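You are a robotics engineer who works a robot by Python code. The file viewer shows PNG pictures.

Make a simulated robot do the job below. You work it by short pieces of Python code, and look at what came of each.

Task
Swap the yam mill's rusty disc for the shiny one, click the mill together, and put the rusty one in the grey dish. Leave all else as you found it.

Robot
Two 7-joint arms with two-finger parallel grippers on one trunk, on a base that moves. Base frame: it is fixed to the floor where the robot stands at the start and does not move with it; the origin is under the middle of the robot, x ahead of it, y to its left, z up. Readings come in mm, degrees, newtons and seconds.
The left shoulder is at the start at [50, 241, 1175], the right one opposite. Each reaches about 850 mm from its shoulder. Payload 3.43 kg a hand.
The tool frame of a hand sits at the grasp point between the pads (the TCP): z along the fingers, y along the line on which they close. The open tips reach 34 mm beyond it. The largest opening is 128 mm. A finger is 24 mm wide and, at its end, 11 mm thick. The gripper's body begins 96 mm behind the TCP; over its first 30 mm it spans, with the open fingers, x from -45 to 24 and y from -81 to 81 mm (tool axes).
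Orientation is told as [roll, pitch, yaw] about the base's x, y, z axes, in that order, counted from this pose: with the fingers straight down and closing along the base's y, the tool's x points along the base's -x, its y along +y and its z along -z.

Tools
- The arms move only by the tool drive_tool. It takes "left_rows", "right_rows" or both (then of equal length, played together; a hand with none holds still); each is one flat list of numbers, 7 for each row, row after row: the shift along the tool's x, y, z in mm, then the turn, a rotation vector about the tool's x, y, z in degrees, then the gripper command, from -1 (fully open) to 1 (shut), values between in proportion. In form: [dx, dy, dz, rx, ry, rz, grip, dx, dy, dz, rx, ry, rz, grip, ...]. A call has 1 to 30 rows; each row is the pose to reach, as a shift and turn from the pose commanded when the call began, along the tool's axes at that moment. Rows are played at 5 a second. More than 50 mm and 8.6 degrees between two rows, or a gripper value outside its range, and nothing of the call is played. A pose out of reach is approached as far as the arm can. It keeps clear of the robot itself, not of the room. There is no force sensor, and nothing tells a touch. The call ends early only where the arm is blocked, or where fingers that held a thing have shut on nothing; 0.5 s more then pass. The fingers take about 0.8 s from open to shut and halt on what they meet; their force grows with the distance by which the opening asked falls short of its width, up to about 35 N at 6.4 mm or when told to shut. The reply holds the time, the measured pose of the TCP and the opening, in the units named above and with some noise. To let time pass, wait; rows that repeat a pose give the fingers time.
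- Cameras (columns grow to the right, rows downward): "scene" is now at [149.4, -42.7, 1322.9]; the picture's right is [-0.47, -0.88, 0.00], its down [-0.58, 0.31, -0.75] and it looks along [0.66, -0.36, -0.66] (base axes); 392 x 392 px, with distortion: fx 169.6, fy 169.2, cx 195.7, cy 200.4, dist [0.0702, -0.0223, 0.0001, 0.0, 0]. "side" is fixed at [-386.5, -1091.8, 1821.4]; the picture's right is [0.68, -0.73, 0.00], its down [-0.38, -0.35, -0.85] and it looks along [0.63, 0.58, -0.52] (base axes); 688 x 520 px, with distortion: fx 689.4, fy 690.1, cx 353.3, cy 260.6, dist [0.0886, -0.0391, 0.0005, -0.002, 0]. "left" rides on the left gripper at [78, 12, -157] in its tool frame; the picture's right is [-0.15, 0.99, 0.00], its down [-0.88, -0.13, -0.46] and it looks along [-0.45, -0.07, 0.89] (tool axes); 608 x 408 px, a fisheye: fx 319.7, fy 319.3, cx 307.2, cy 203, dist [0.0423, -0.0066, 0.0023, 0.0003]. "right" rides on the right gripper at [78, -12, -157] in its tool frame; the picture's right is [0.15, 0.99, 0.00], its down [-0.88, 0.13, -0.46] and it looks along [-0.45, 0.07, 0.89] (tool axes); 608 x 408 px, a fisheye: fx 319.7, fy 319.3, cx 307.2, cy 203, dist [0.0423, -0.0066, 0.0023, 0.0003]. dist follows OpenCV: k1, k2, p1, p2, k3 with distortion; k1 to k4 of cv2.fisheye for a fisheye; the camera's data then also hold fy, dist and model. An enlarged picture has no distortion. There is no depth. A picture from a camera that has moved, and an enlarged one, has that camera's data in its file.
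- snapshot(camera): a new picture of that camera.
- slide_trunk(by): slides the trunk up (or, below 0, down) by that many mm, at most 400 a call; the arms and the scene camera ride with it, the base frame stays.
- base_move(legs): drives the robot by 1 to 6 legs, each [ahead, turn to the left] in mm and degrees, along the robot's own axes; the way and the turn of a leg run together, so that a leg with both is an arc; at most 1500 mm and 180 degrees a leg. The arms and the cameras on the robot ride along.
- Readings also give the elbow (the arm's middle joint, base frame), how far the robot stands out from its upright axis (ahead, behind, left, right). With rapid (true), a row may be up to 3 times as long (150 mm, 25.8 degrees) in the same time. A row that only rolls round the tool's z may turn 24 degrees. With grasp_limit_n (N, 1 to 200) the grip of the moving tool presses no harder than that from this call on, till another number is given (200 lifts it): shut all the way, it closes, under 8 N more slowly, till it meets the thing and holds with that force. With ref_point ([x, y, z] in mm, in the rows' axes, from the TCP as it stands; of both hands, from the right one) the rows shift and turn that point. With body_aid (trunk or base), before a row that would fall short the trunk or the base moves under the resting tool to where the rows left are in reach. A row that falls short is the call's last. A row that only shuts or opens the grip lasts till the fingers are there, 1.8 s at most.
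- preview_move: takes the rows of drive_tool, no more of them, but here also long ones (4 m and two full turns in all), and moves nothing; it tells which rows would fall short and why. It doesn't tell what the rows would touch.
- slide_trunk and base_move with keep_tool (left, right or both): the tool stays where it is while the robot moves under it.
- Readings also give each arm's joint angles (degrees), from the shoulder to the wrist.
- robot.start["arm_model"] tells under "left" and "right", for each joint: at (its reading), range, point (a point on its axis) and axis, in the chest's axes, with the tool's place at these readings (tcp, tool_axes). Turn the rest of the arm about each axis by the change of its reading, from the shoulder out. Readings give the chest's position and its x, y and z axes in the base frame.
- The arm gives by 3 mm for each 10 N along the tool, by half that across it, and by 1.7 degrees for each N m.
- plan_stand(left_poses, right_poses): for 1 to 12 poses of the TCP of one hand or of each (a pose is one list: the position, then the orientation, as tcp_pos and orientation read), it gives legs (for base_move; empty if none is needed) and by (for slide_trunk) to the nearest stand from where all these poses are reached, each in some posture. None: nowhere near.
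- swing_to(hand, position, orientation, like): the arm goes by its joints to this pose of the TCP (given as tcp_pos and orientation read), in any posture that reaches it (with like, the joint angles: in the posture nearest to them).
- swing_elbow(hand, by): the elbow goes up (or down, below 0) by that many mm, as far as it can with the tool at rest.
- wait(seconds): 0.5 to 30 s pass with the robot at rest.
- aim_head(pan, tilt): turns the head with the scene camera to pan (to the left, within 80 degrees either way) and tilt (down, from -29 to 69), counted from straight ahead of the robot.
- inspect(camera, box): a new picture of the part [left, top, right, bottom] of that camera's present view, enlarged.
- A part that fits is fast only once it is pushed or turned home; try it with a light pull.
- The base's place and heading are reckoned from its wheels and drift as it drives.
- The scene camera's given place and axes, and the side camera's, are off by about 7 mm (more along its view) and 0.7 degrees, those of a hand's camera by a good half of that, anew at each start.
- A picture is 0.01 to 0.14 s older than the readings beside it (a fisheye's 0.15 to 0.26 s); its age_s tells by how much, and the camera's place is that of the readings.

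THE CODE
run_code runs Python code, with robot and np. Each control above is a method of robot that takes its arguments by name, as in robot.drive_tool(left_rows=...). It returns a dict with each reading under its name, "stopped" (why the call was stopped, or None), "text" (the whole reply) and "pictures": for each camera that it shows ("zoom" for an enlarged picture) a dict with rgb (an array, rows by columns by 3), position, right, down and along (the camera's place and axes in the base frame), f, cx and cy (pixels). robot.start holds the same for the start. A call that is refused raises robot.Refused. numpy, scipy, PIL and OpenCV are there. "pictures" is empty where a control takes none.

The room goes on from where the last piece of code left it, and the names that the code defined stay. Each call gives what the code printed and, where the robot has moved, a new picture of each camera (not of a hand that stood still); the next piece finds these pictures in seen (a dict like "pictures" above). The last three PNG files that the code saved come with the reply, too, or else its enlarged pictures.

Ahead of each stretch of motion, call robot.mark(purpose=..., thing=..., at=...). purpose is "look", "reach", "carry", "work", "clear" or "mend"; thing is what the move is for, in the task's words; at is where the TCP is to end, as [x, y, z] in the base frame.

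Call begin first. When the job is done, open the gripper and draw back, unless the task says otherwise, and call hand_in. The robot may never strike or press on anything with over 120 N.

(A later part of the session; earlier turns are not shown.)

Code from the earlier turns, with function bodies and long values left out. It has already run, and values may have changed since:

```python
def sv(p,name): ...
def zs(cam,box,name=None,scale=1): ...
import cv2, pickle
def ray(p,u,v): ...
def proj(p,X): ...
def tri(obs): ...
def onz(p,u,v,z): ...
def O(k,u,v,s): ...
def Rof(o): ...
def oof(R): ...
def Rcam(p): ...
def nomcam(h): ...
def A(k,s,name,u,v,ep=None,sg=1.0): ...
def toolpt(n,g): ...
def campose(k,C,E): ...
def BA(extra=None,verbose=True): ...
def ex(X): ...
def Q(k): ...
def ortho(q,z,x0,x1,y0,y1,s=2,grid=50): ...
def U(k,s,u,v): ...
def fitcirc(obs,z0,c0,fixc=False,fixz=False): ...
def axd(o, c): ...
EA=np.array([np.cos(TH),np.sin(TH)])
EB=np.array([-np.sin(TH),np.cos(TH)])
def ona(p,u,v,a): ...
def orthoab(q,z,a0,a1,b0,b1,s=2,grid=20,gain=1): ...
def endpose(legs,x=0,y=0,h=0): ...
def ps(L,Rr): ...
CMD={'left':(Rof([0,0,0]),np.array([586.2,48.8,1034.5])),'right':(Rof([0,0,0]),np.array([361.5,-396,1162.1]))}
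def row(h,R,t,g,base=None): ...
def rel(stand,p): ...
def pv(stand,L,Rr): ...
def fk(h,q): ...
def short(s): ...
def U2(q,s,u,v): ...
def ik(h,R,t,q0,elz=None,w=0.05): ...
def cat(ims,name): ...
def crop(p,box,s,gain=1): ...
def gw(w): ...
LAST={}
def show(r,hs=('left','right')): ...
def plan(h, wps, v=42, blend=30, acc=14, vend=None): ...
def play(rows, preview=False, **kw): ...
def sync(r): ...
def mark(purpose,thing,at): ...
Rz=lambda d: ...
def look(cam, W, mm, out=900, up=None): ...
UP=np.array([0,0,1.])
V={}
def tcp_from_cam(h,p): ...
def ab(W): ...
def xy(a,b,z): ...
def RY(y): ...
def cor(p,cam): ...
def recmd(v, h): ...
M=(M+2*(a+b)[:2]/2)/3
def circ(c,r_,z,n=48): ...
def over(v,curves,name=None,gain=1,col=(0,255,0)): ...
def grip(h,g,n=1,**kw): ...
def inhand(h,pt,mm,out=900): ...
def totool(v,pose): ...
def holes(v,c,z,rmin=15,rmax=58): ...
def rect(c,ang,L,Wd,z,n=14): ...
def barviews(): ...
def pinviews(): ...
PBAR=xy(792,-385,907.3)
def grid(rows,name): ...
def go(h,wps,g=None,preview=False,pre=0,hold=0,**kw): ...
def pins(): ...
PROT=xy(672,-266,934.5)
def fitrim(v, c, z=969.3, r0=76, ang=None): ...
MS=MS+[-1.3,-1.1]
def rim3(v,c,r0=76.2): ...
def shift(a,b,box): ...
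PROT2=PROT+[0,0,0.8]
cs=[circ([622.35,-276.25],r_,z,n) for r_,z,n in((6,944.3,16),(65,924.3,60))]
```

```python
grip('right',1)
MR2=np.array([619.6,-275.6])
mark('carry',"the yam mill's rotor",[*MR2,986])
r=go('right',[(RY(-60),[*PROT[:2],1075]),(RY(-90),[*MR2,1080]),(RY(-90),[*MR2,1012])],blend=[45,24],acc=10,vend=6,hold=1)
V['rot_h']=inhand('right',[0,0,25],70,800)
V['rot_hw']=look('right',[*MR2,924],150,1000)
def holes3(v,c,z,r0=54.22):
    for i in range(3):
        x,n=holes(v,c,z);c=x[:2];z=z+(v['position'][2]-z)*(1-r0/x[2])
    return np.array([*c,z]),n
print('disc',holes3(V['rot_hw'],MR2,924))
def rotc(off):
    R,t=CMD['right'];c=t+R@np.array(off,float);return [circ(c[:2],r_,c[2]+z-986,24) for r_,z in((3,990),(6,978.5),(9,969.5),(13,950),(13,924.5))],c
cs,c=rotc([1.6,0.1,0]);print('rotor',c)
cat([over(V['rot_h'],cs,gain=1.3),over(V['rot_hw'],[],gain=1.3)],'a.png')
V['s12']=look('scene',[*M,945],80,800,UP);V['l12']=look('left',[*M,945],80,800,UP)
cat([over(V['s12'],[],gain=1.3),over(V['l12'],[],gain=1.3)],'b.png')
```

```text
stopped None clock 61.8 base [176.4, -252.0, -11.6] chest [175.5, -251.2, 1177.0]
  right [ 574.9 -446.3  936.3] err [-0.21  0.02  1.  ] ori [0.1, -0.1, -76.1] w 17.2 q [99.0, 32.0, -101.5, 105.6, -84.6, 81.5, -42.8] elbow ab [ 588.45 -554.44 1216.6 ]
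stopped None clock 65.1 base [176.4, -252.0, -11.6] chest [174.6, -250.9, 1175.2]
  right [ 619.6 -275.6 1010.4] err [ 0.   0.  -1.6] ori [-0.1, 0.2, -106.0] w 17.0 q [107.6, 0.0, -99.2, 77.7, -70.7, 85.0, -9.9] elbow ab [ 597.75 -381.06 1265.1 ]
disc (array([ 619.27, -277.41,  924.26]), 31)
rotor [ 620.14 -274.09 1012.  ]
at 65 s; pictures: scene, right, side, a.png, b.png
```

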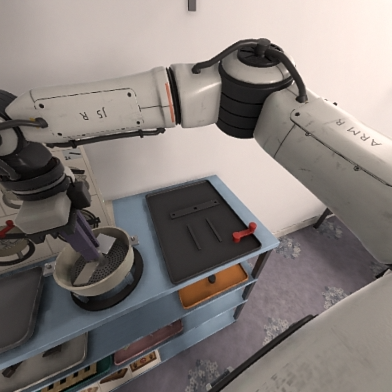

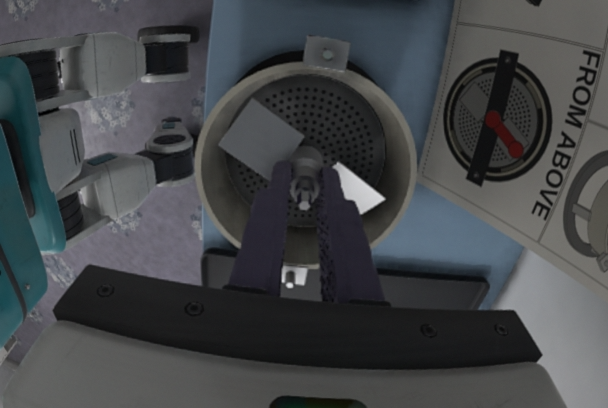

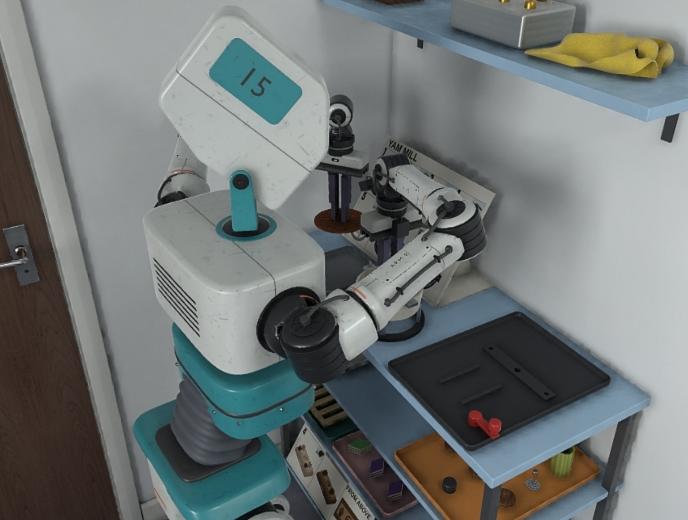

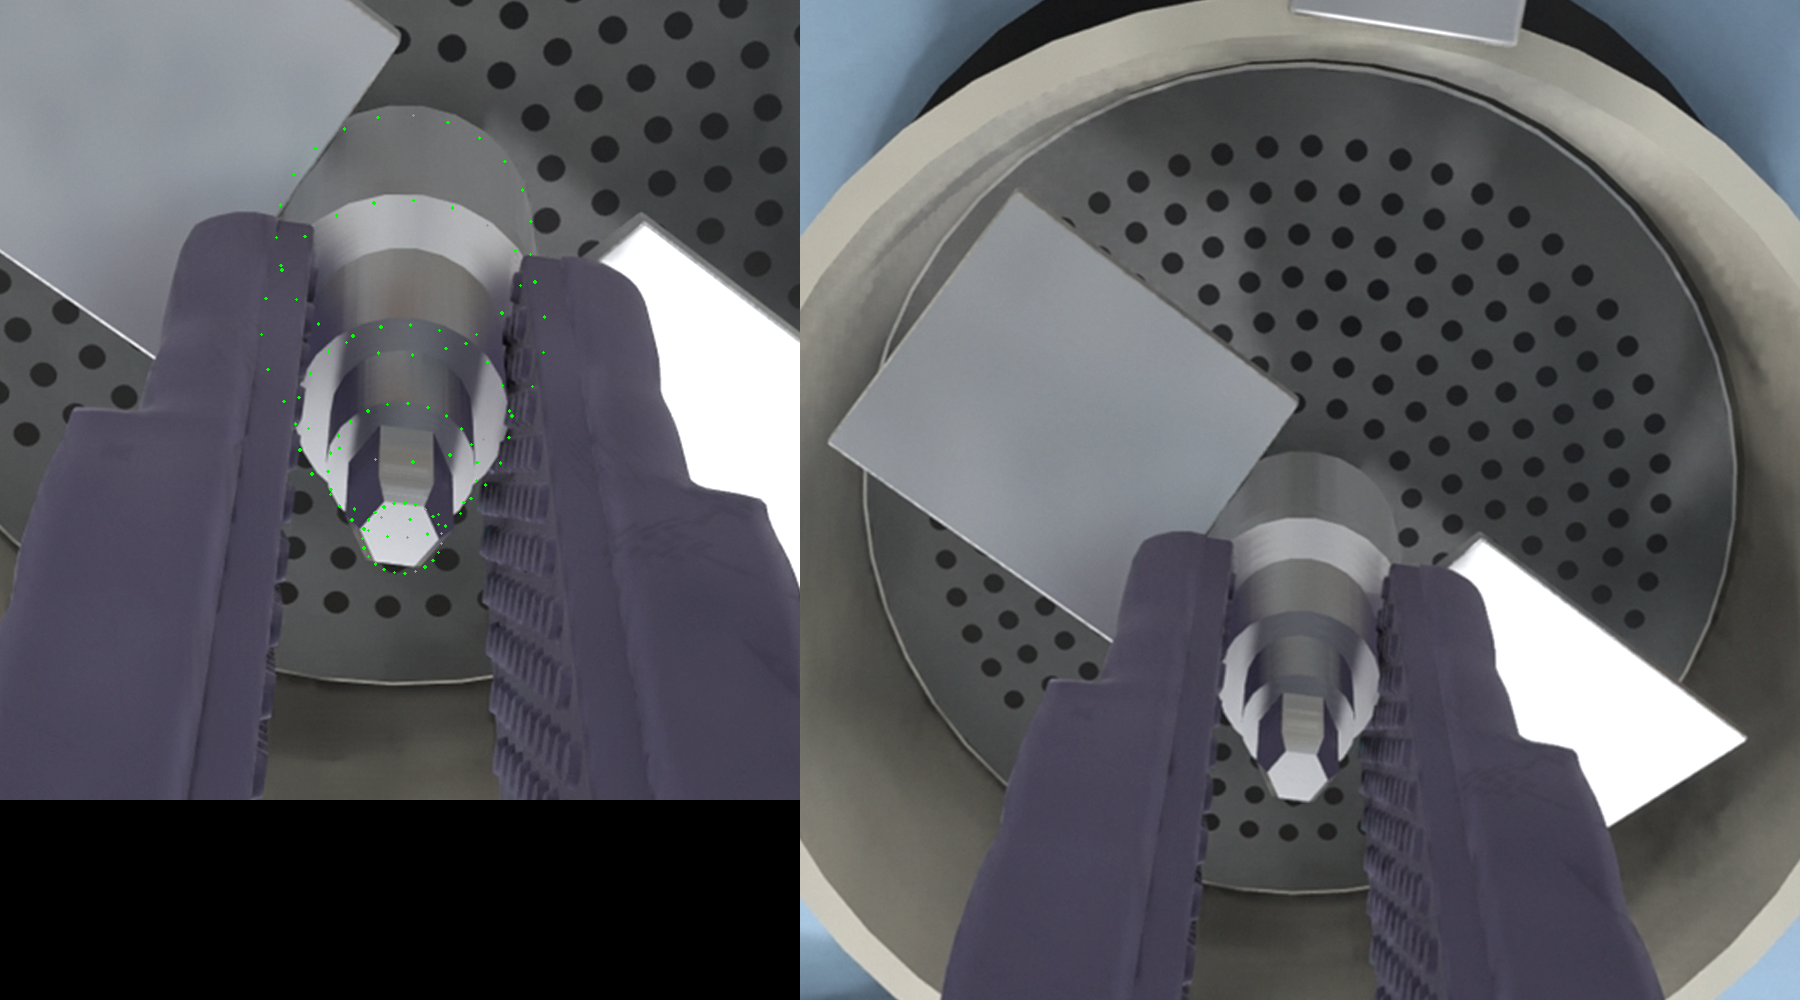

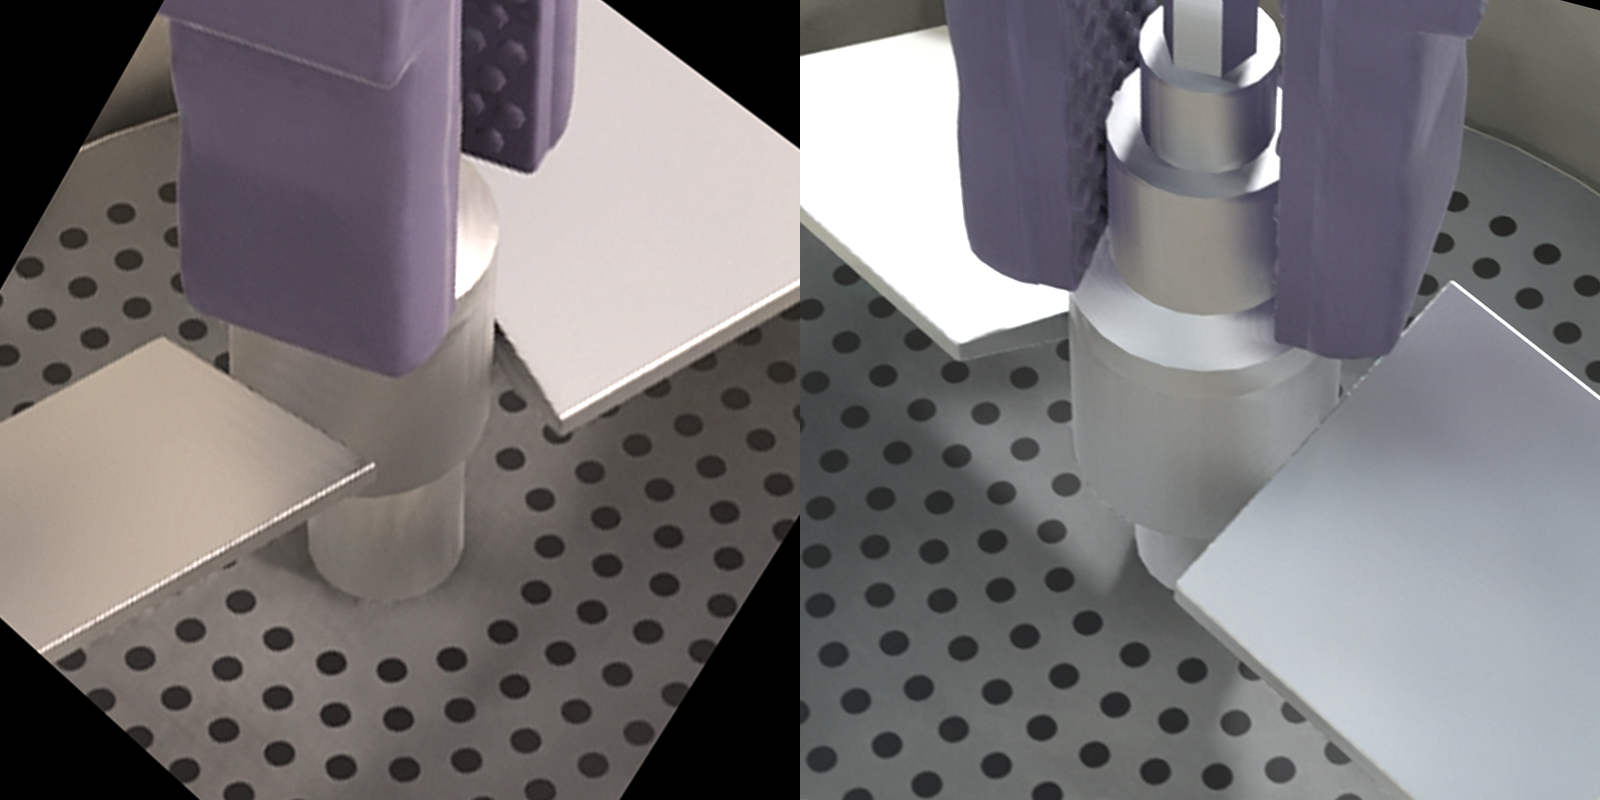

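```python
MR2=MR2+[-0.7,-2.8]
mark('carry',"the yam mill's rotor",[*MR2,986])
zs_=[1011,1009.5,1007,1004,1000,995,990.5,987,985,984]
r=play({'right':[(RY(-90),np.array([*MR2,z]),1) for z in zs_]})
V['rot_in']=inhand('right',[0,0,25],70,800);V['rot_inw']=inhand('right',[0,0,30],220,1100)
print('rim',rim3(V['rot_inw'],MR2),'disc',holes3(look('right',[*MR2,924],150,1000),MR2,922))
a=look('scene',[*M,945],170,800,UP)
cat([over(V['s_ro'],[],gain=1.3),over(a,[],gain=1.3)],'a.png')
cat([over(V['rot_h'],[],gain=1.3),over(V['rot_in'],[],gain=1.3)],'b.png')
```

```text
stopped None clock 67.3 base [176.4, -252.0, -11.6] chest [176.2, -252.5, 1174.5]
  right [ 619.1 -277.6  987.8] err [0.2 0.8 3.8] ori [0.3, 0.0, -106.1] w 17.0 q [105.7, 0.3, -100.7, 79.3, -72.7, 82.7, -8.9] elbow ab [ 601.53 -382.26 1254.8 ]
rim (array([ 620.64, -277.07,  966.15]), 67) disc (array([ 619.47, -277.34,  919.18]), 32)
at 67 s; pictures: scene, right, side, a.png, b.png
```

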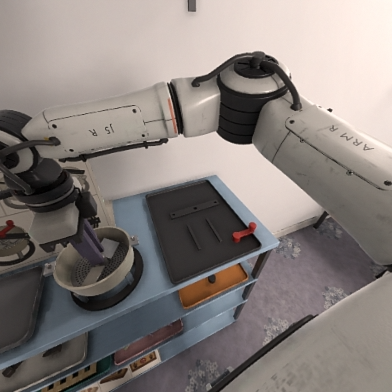

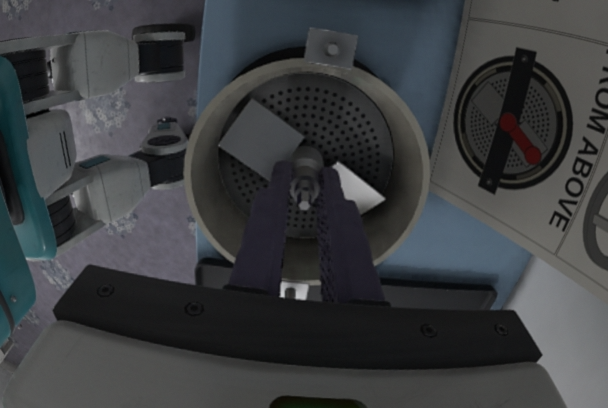

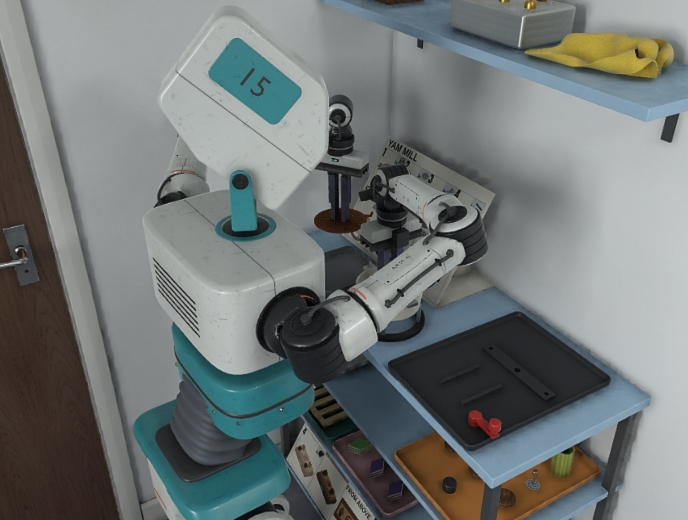

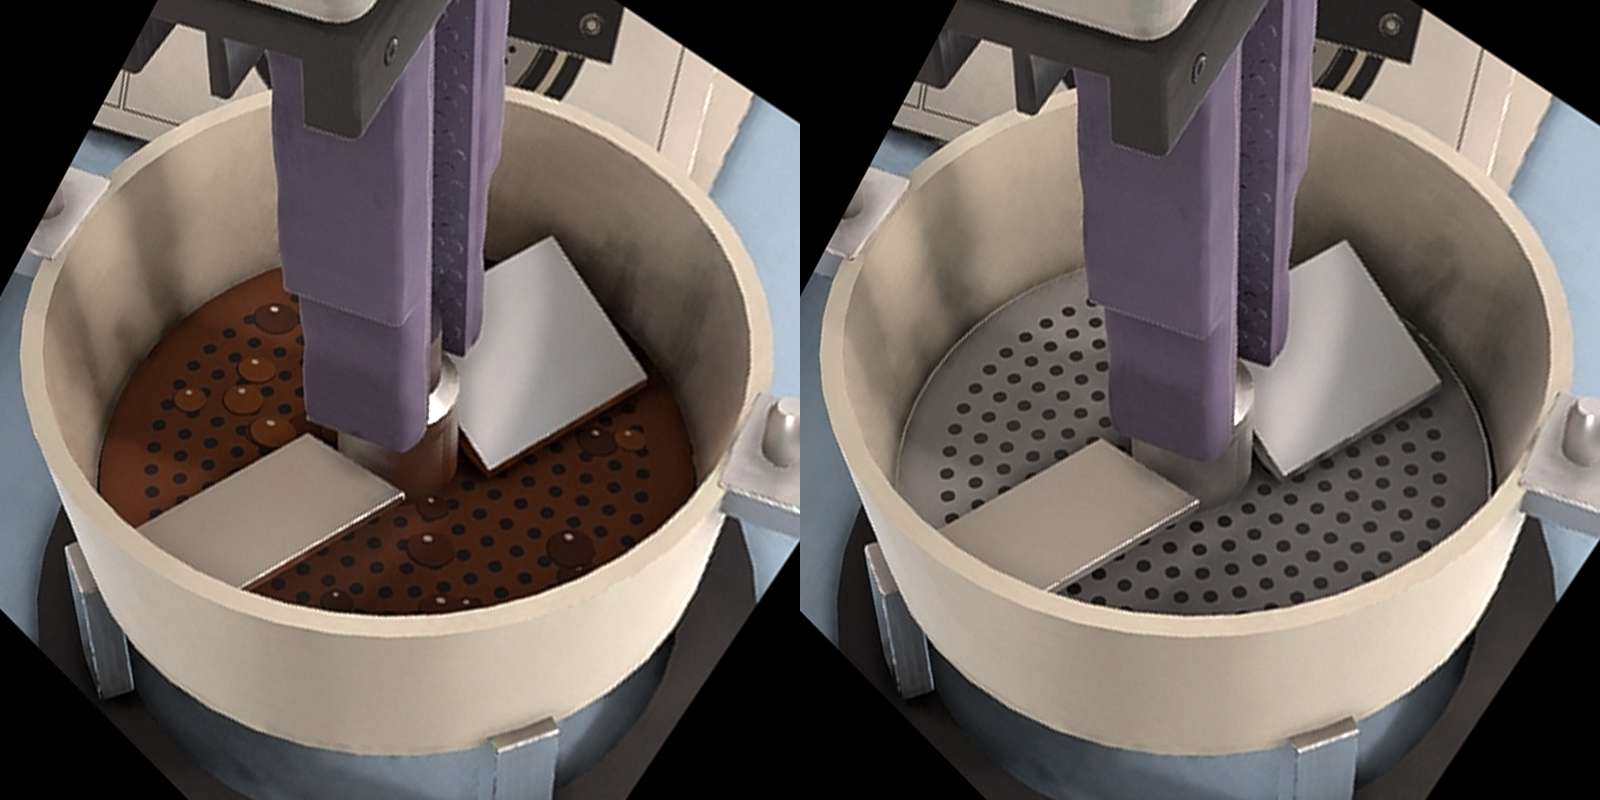

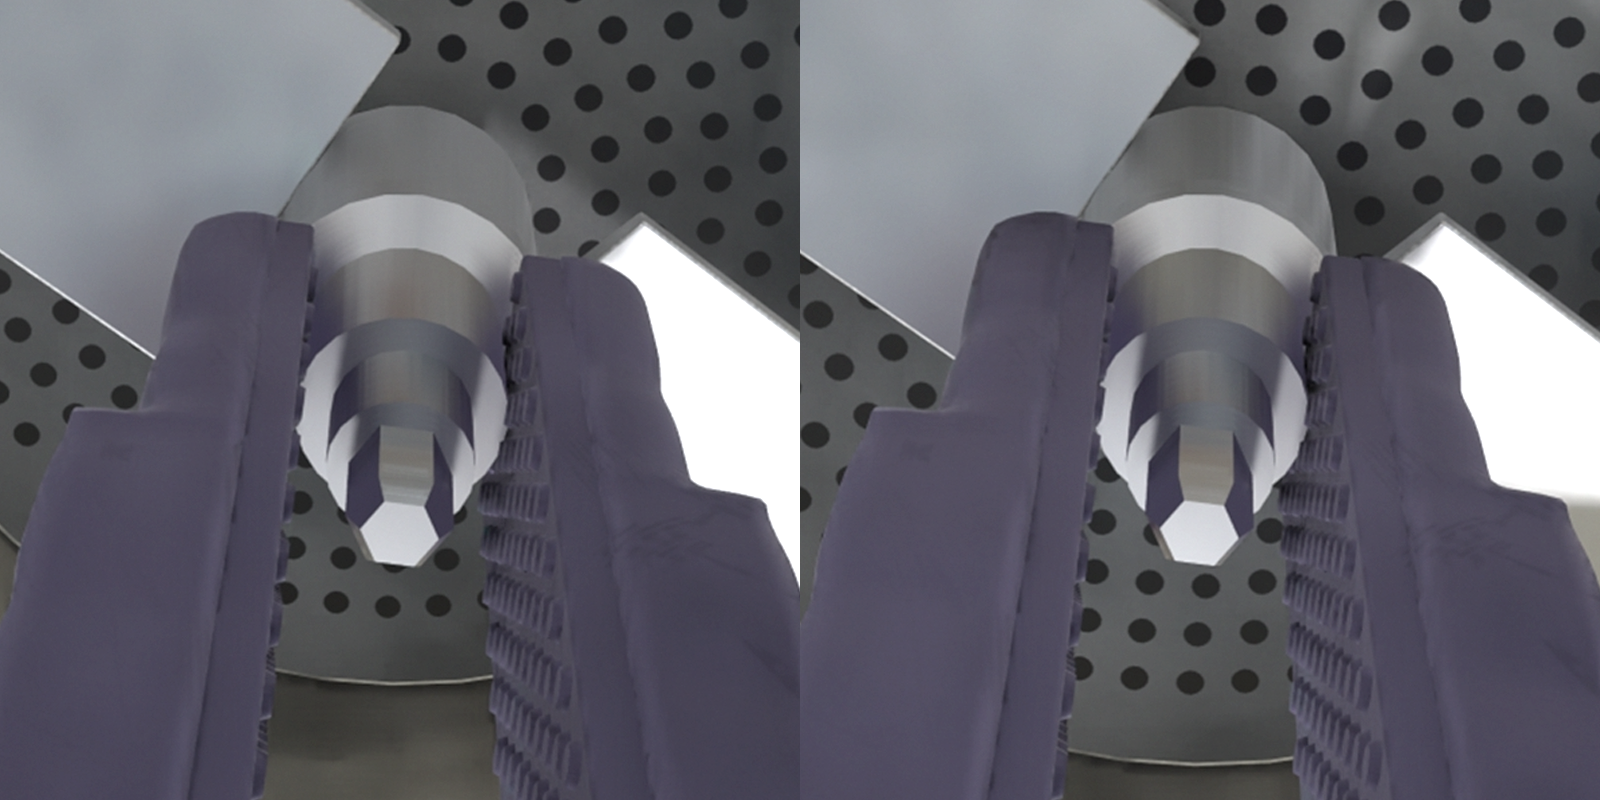

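```python
MR3=MR2+[1.2,0.1]
mark('work',"the yam mill's rotor",[*MR3,987.5])
r=play({'right':[(RY(-90),np.array([*MR3,987.5]),1)]*2})
V['rot_inw']=inhand('right',[0,0,30],220,1100)
print('rim',rim3(V['rot_inw'],MR2),'disc',holes3(look('right',[*MR2,924],150,1000),MR2,922),'rotor',rotc([1.5,0.1,0])[1])
a=look('scene',[*M,945],170,800,UP)
for n,box in{'bladeF':(520,225,600,300),'bladeN':(370,470,420,520),'ear':(730,400,780,500),'leg':(490,710,560,770)}.items(): print(n,shift(V['s_ro'],a,box))
```

```text
stopped None clock 68.0 base [176.4, -252.0, -11.6] chest [176.6, -252.7, 1174.3]
  right [ 620.6 -277.9  989. ] err [0.5 0.4 1.5] ori [0.1, -0.1, -106.1] w 17.0 q [105.7, 0.2, -100.7, 78.8, -72.5, 83.1, -9.2] elbow ab [ 599.69 -382.37 1253.2 ]
rim (array([ 621.12, -276.26,  969.53]), 67) disc (array([ 620.11, -276.58,  922.41]), 31) rotor [ 620.61 -276.89  987.5 ]
bladeF (array([-2.44,  2.67]), 1.0)
bladeN (array([-1.67,  5.11]), 0.91)
ear (array([-0.22, -0.44]), 0.97)
leg (array([-0.33, -0.22]), 0.96)
at 68 s; pictures: scene, side, 387_zoom.png, 389_zoom.png, 391_zoom.png
```

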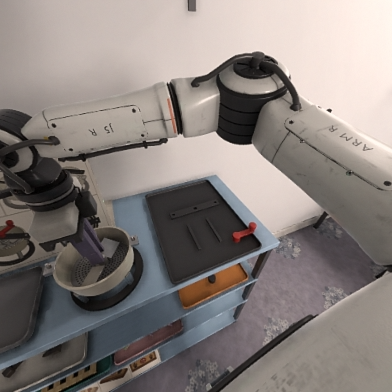

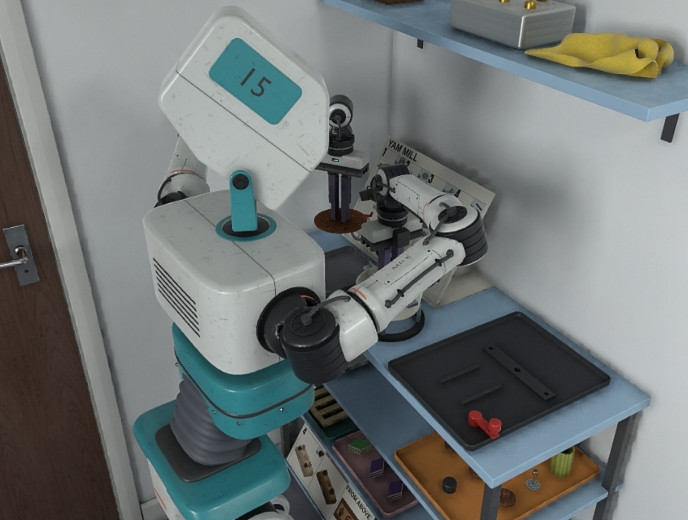

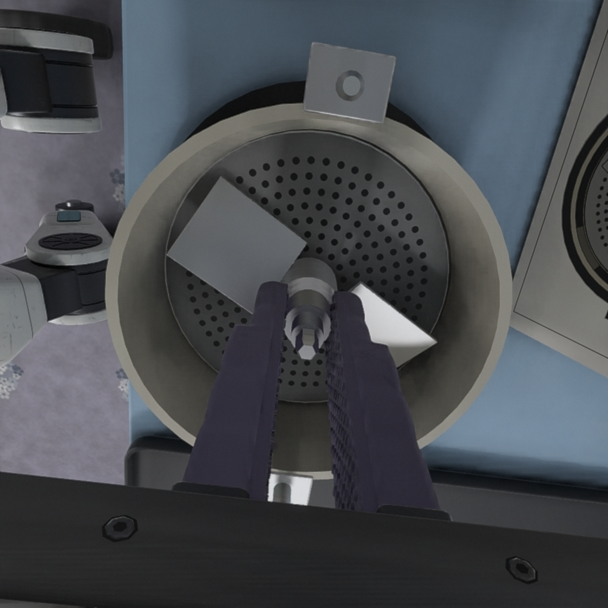

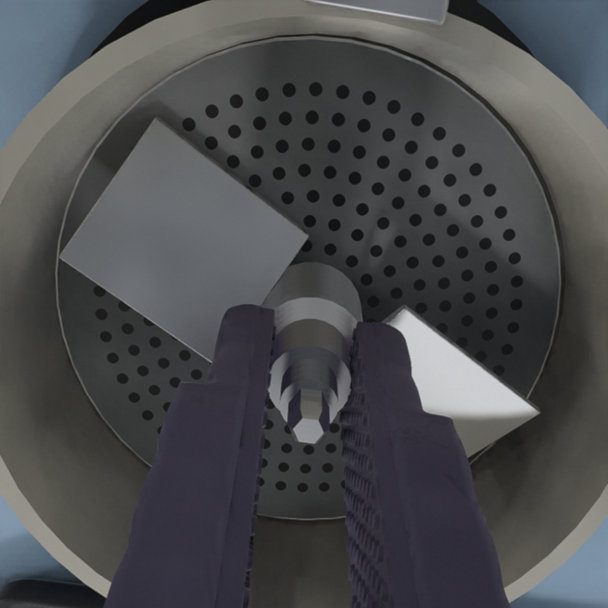

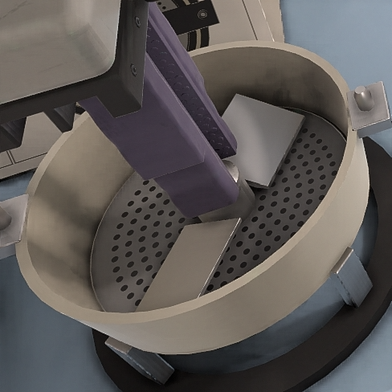

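```python
mark('clear',"the yam mill's rotor",[*MR3,1050])
grip('right',gw(42))
PB2=PBAR+[0,0,1.2]
mark('reach',"the yam mill's bar",PB2)
r=go('right',[(RY(-90),[*MR3,1058]),(RY(-89.9),xy(730,-240,1045)),(RY(-89.9),xy(792,-385,975)),(RY(-89.9),PB2)],blend=[25,70,40],vend=5.5,hold=1)
V['bar_t3']=barviews()
grid([[over(v,[],gain=2) for v in V[k]] for k in('bar_t1','bar_t3')],'a.png')
V['s13']=look('scene',[*M,955],140,900,UP);V['l13']=look('left',[*M,955],140,900,UP)
cs=[circ([622.35,-276.25],r_,z,24) for r_,z in((6,978.5),(9,969.5),(13,950))]
cat([over(V['s13'],cs,gain=1.2),over(V['l13'],cs,gain=1.2)],'b.png')
for n,box in{'stub':(405,270,485,370),'bladeF':(620,260,700,330),'bladeN':(410,590,470,650),'rim':(30,60,330,220)}.items(): print(n,shift(V['s6'],V['s13'],box))
```

```text
stopped None clock 68.8 base [176.4, -252.0, -11.6] chest [176.7, -252.7, 1174.4]
  right [ 620.8 -277.8  988.9] err [0.7 0.5 1.4] ori [0.1, -0.2, -106.1] w 42.1 q [105.7, 0.1, -100.7, 78.6, -72.5, 83.1, -9.3] elbow ab [ 602.15 -379.37 1254.1 ]
stopped None clock 72.4 base [176.4, -252.0, -11.6] chest [176.2, -251.7, 1175.7]
  right [ 657.2 -593.6  909.1] err [0.06 0.47 0.6 ] ori [0.0, 0.0, -106.0] w 42.1 q [97.0, 38.4, -106.8, 80.9, -82.5, 78.7, -44.4] elbow ab [ 574.07 -582.36 1197.7 ]
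stub (array([-1.67,  5.56]), 0.9)
bladeF (array([-3.56,  3.22]), 1.0)
bladeN (array([-1.44,  6.44]), 0.95)
rim (array([ 9.67, -1.56]), 0.98)
at 72 s; pictures: scene, right, side, a.png, b.png
```

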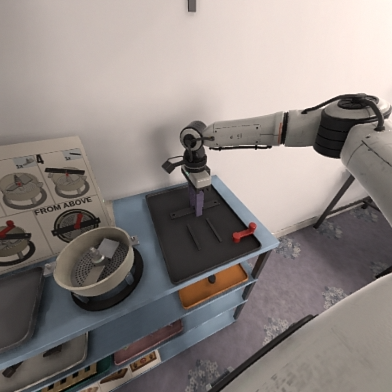

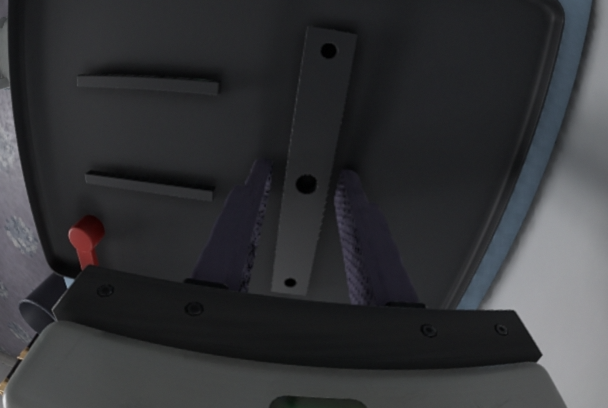

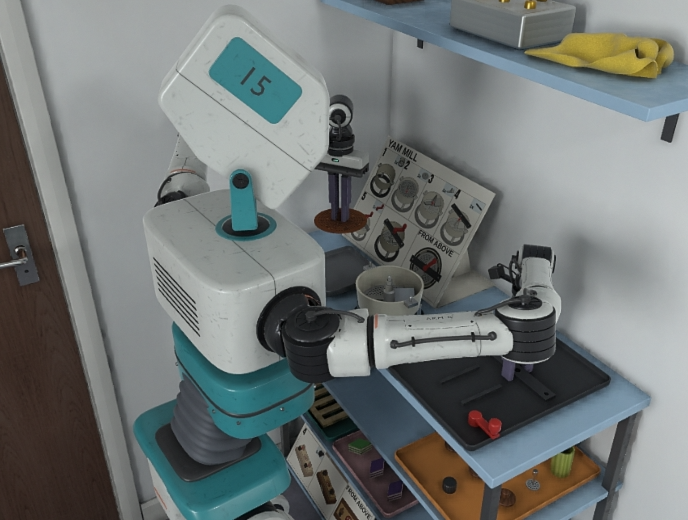

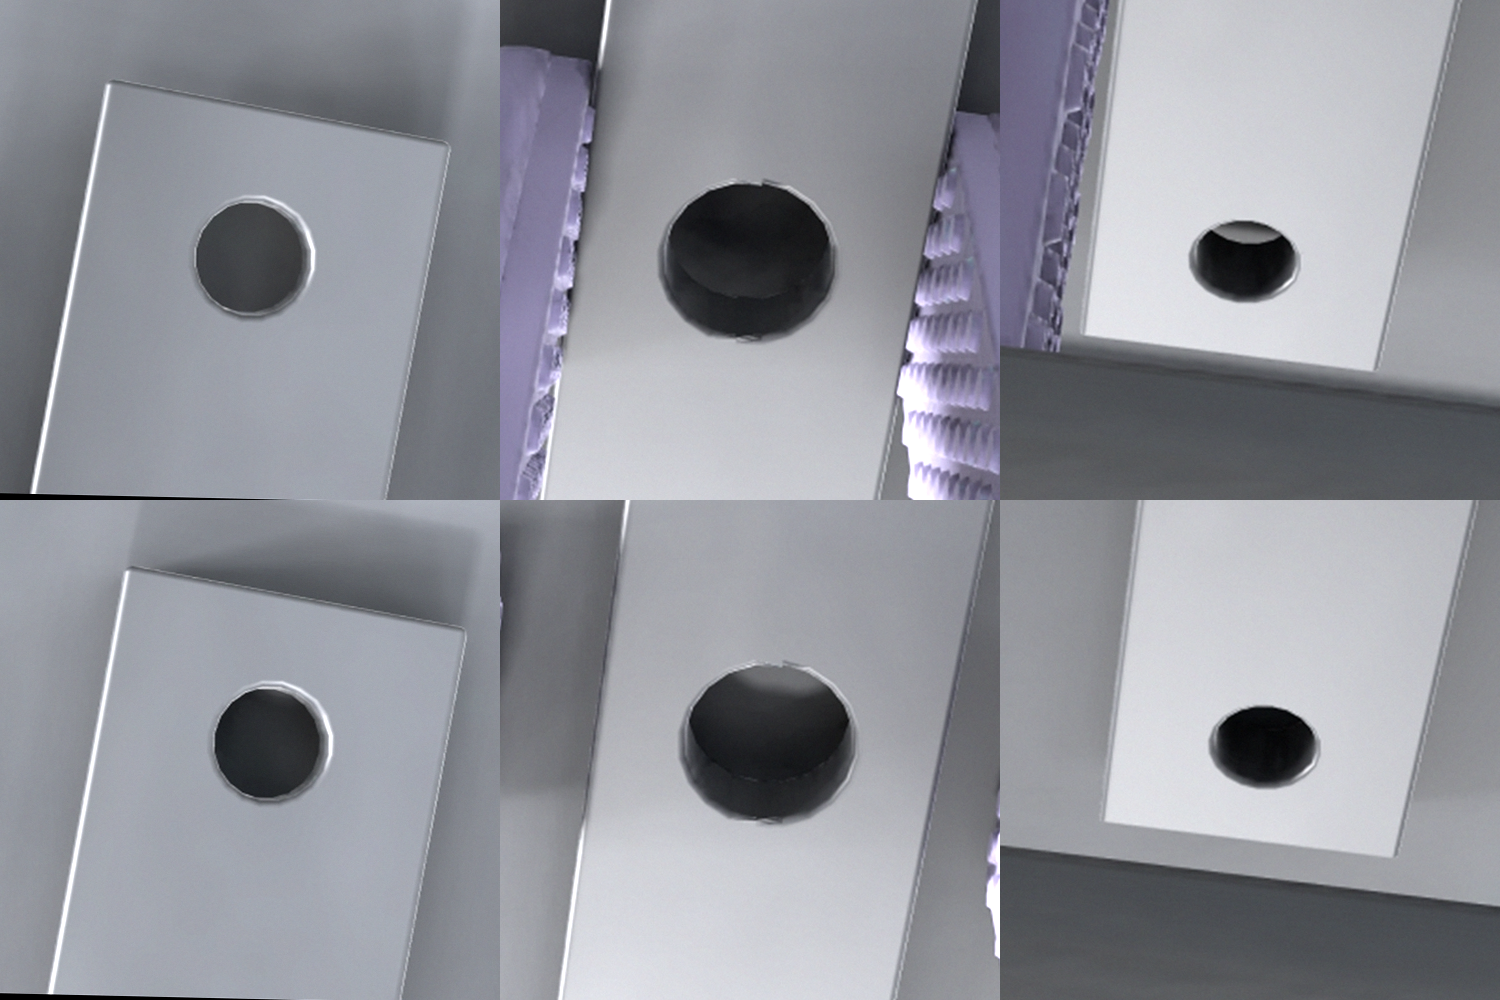

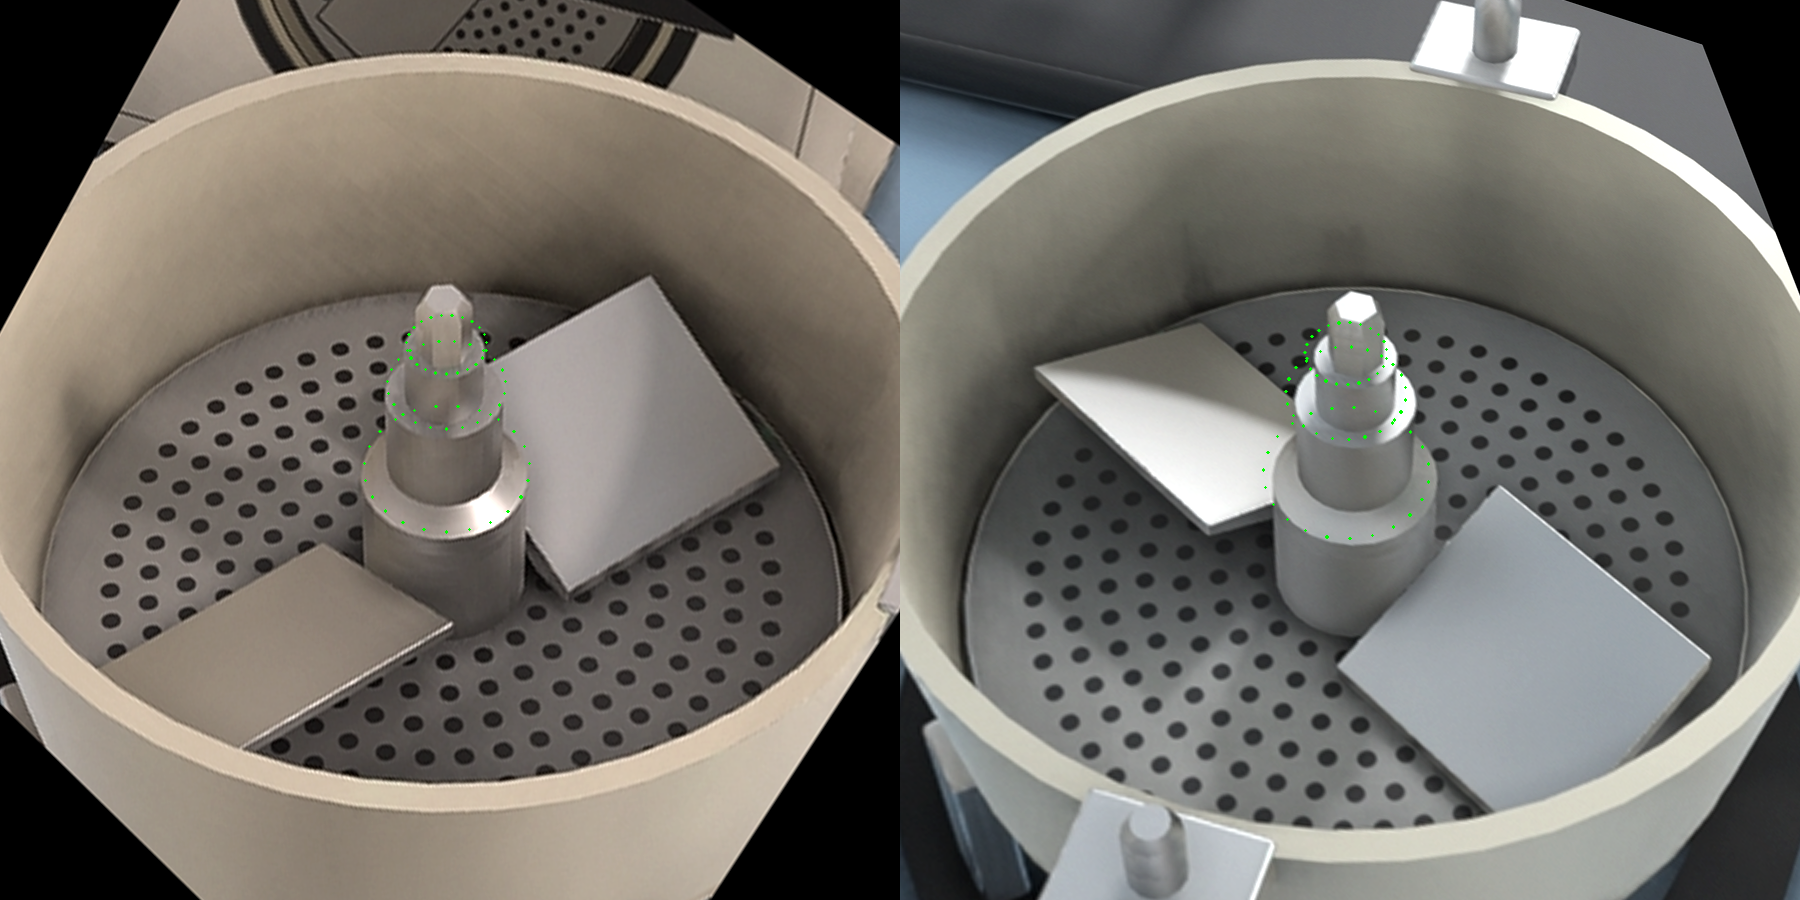

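```python
PB3=PB2+[*(1.2*EA+1.0*EB),-0.7]
play({'right':[(RY(-89.9),PB3,1)]*2})
print(LAST['right_width']);assert 25<LAST['right_width']<29
MB2=np.array([620.8,-276.3])
mark('carry',"the yam mill's bar",[*MB2,1005])
r=go('right',[(RY(-89.9),xy(793,-384,990)),(RY(-89.9),xy(750,-290,1050)),(RY(-90),[*MB2,1062]),(RY(-90),[*MB2,1028])],blend=[45,70,20],acc=10,vend=6,hold=1)
V['bar_h']=barviews()
grid([[over(v,[],gain=1.7) for v in V[k]] for k in('bar_ref3','bar_h')],'a.png')
V['bar_hw']=inhand('right',[0,0,40],240,1100);print('rim',rim3(V['bar_hw'],MB2))
V['pins_h']=pinviews();grid([[over(v,[],gain=1.5) for v in V['pins_h']]],'b.png')
```

```text
stopped None clock 73.2 base [176.4, -252.0, -11.6] chest [175.9, -251.6, 1175.7]
  right [ 657.6 -592.8  907.8] err [-0.97  0.65  0.  ] ori [-0.1, -0.1, -106.0] w 27.6 q [96.9, 38.1, -106.7, 80.6, -82.4, 78.7, -44.5] elbow ab [ 572.81 -581.27 1202.6 ]
27.6
stopped None clock 76.8 base [176.4, -252.0, -11.6] chest [177.0, -252.1, 1174.0]
  right [ 621.  -275.2 1025.3] err [ 0.2  1.1 -2.7] ori [-0.1, -0.1, -106.0] w 27.6 q [108.9, -0.4, -98.3, 76.1, -69.5, 86.7, -10.9] elbow ab [ 597.79 -380.84 1272.2 ]
rim (array([ 619.8 , -276.45,  970.82]), 56)
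at 77 s; pictures: scene, right, side, a.png, b.png
```

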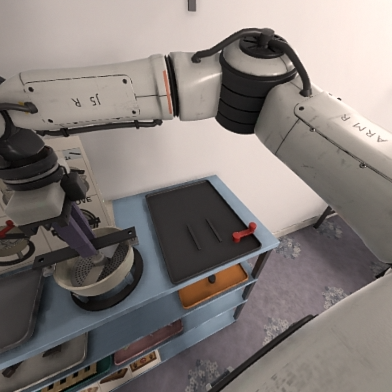

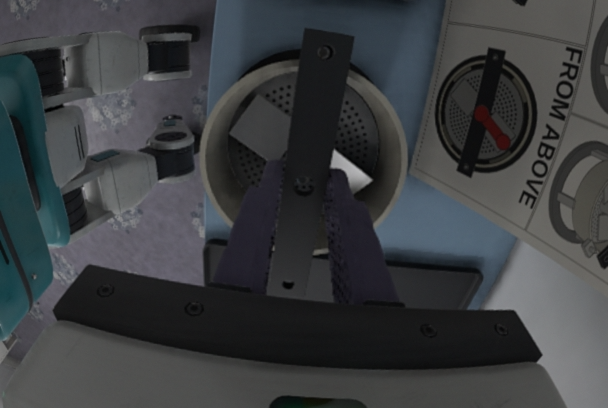

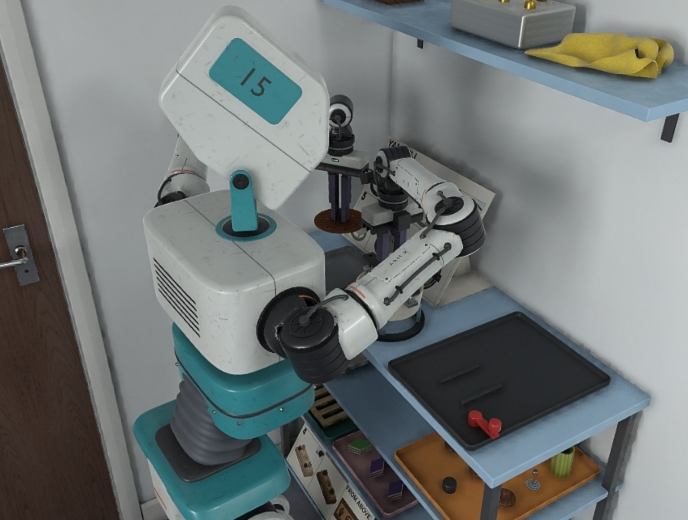

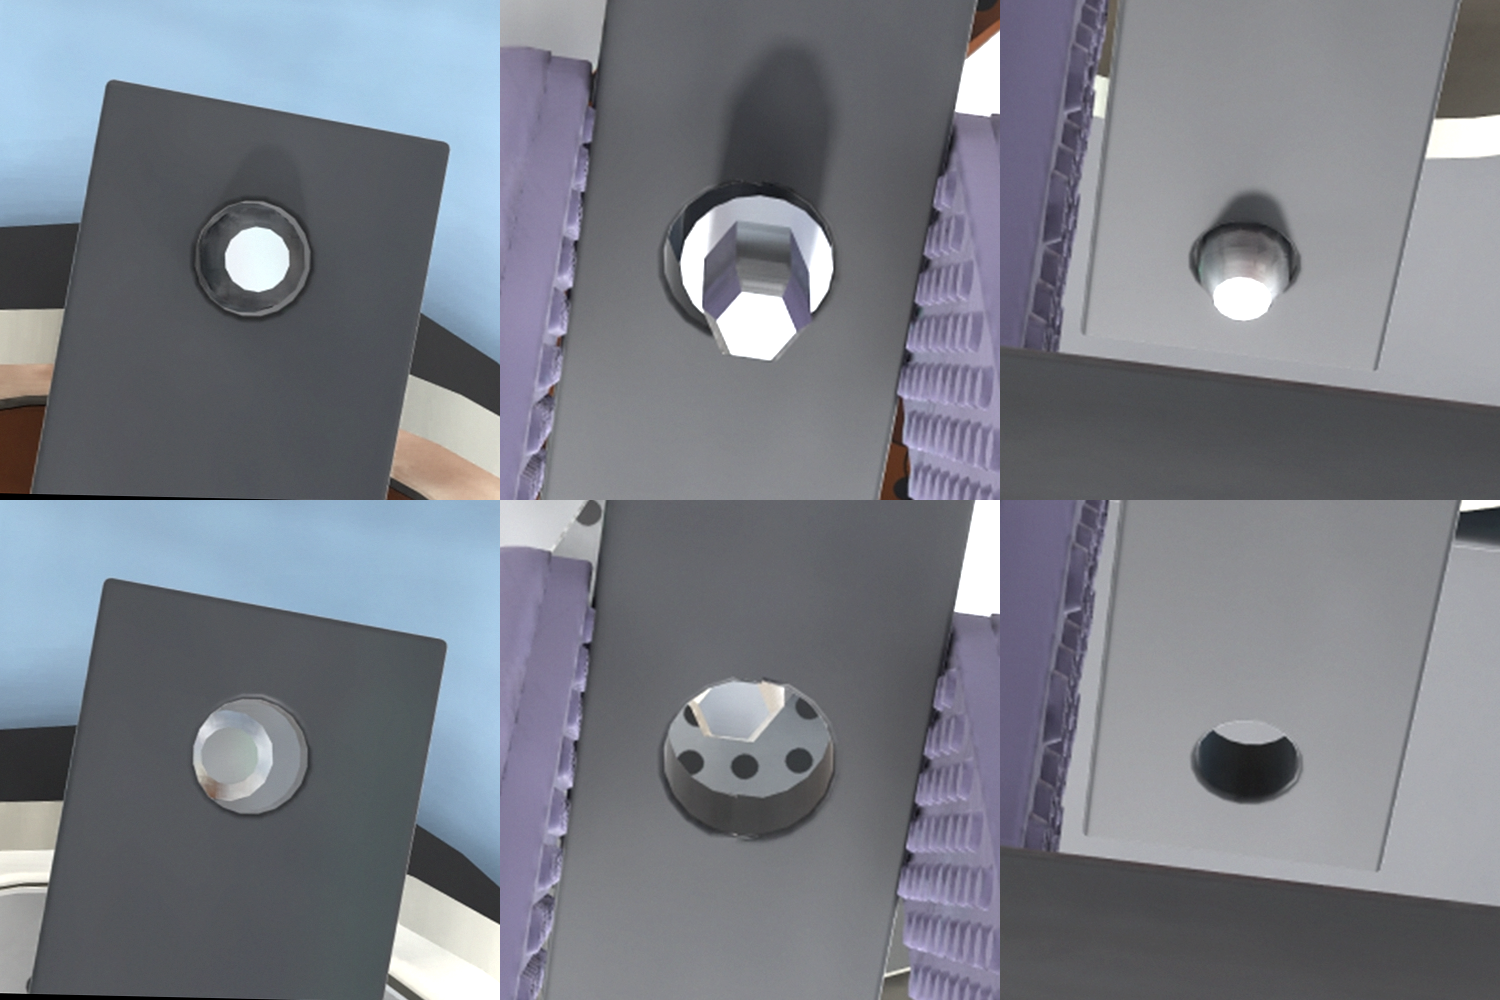

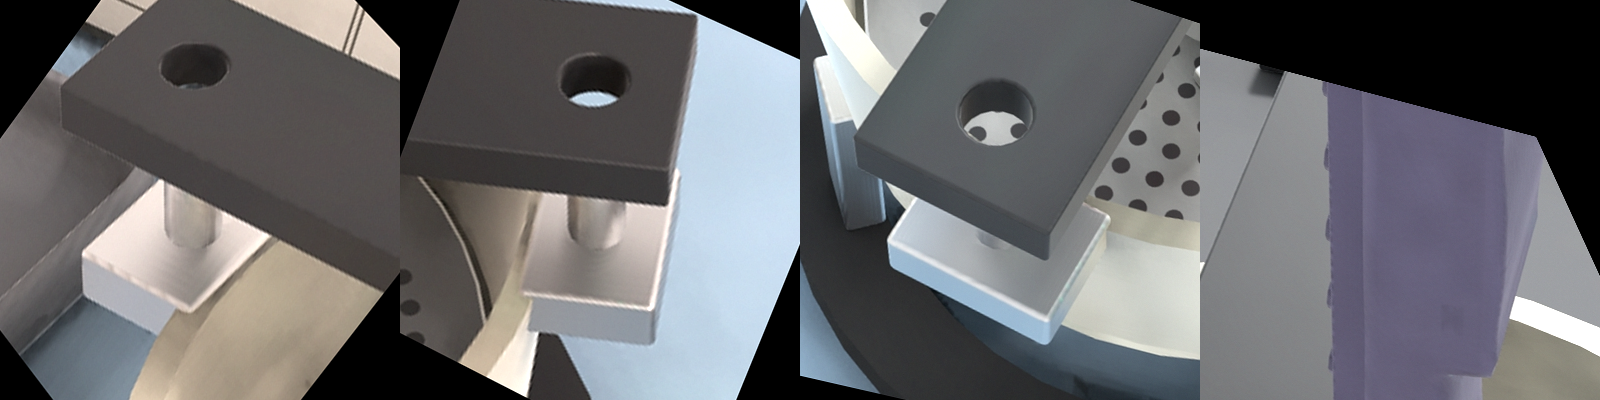

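```python
v0,v1,v2=V['bar_h']
hL,hC,hR=onz(v0,251,254,1000.3),onz(v1,248,258,1000.3),onz(v2,246,261,1000.3)
pL,sT=onz(v0,230,255,984.5),onz(v1,238,211,991.5)
print(ab(hL),ab(hC),ab(hR));print('pin',ab(pL),'stub',ab(sT),'rim',ab([619.8,-276.45,0]))
v0,v1,v2=V['bar_ref3']
print('ref',ab(onz(v0,252,259,977.8)),ab(onz(v1,247,261,977.8)),ab(onz(v2,245,262,977.8)),'pins',ab(onz(v0,257,259,983.5)),ab(onz(v2,242,298,983.5)),'rim',ab([620.79,-275.21,0]))
```

```text
[ 668.57   -8.31 1000.3 ] [ 668.45  -90.83 1000.3 ] [ 668.39 -173.59 1000.3 ]
pin [667.75  -8.68 984.5 ] stub [667.53 -90.62 991.5 ] rim [667.53 -90.41   0.  ]
ref [668.4   -7.39 977.8 ] [668.23 -89.58 977.8 ] [ 668.28 -171.98  977.8 ] pins [668.42  -7.33 983.5 ] [ 668.19 -171.16  983.5 ] rim [668.13 -88.94   0.  ]
at 77 s; pictures: none, as the robot has not moved
```

```python
MB2=MB2-0.85*EA-0.2*EB
mark('carry',"the yam mill's bar",[*MB2,1005])
r=play({'right':[(RY(-90),np.array([*MB2,z]),1) for z in[1026,1022.5,1019,1016,1013.5,1011.5,1010,1009.5]]})
V['bar_h2']=barviews()
V['bar_hw']=inhand('right',[0,0,30],240,1100);print('rim',rim3(V['bar_hw'],MB2),MB2)
V['pins_h']=pinviews();grid([[over(v,[],gain=1.7) for v in V['bar_h2']],[over(v,[],gain=1.5) for v in V['pins_h']]],'a.png')
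```

```text
stopped None clock 78.8 base [176.4, -252.0, -11.6] chest [177.0, -252.0, 1174.0]
  right [ 619.5 -276.3 1010.2] err [-0.43 -0.05  0.7 ] ori [0.0, 0.0, -106.0] w 27.6 q [107.5, 0.0, -99.3, 77.7, -70.8, 85.0, -10.0] elbow ab [ 597.14 -381.14 1266.4 ]
rim (array([ 620.45, -275.99,  970.19]), 57) [ 619.93 -276.25]
at 79 s; pictures: scene, right, side, a.png
```

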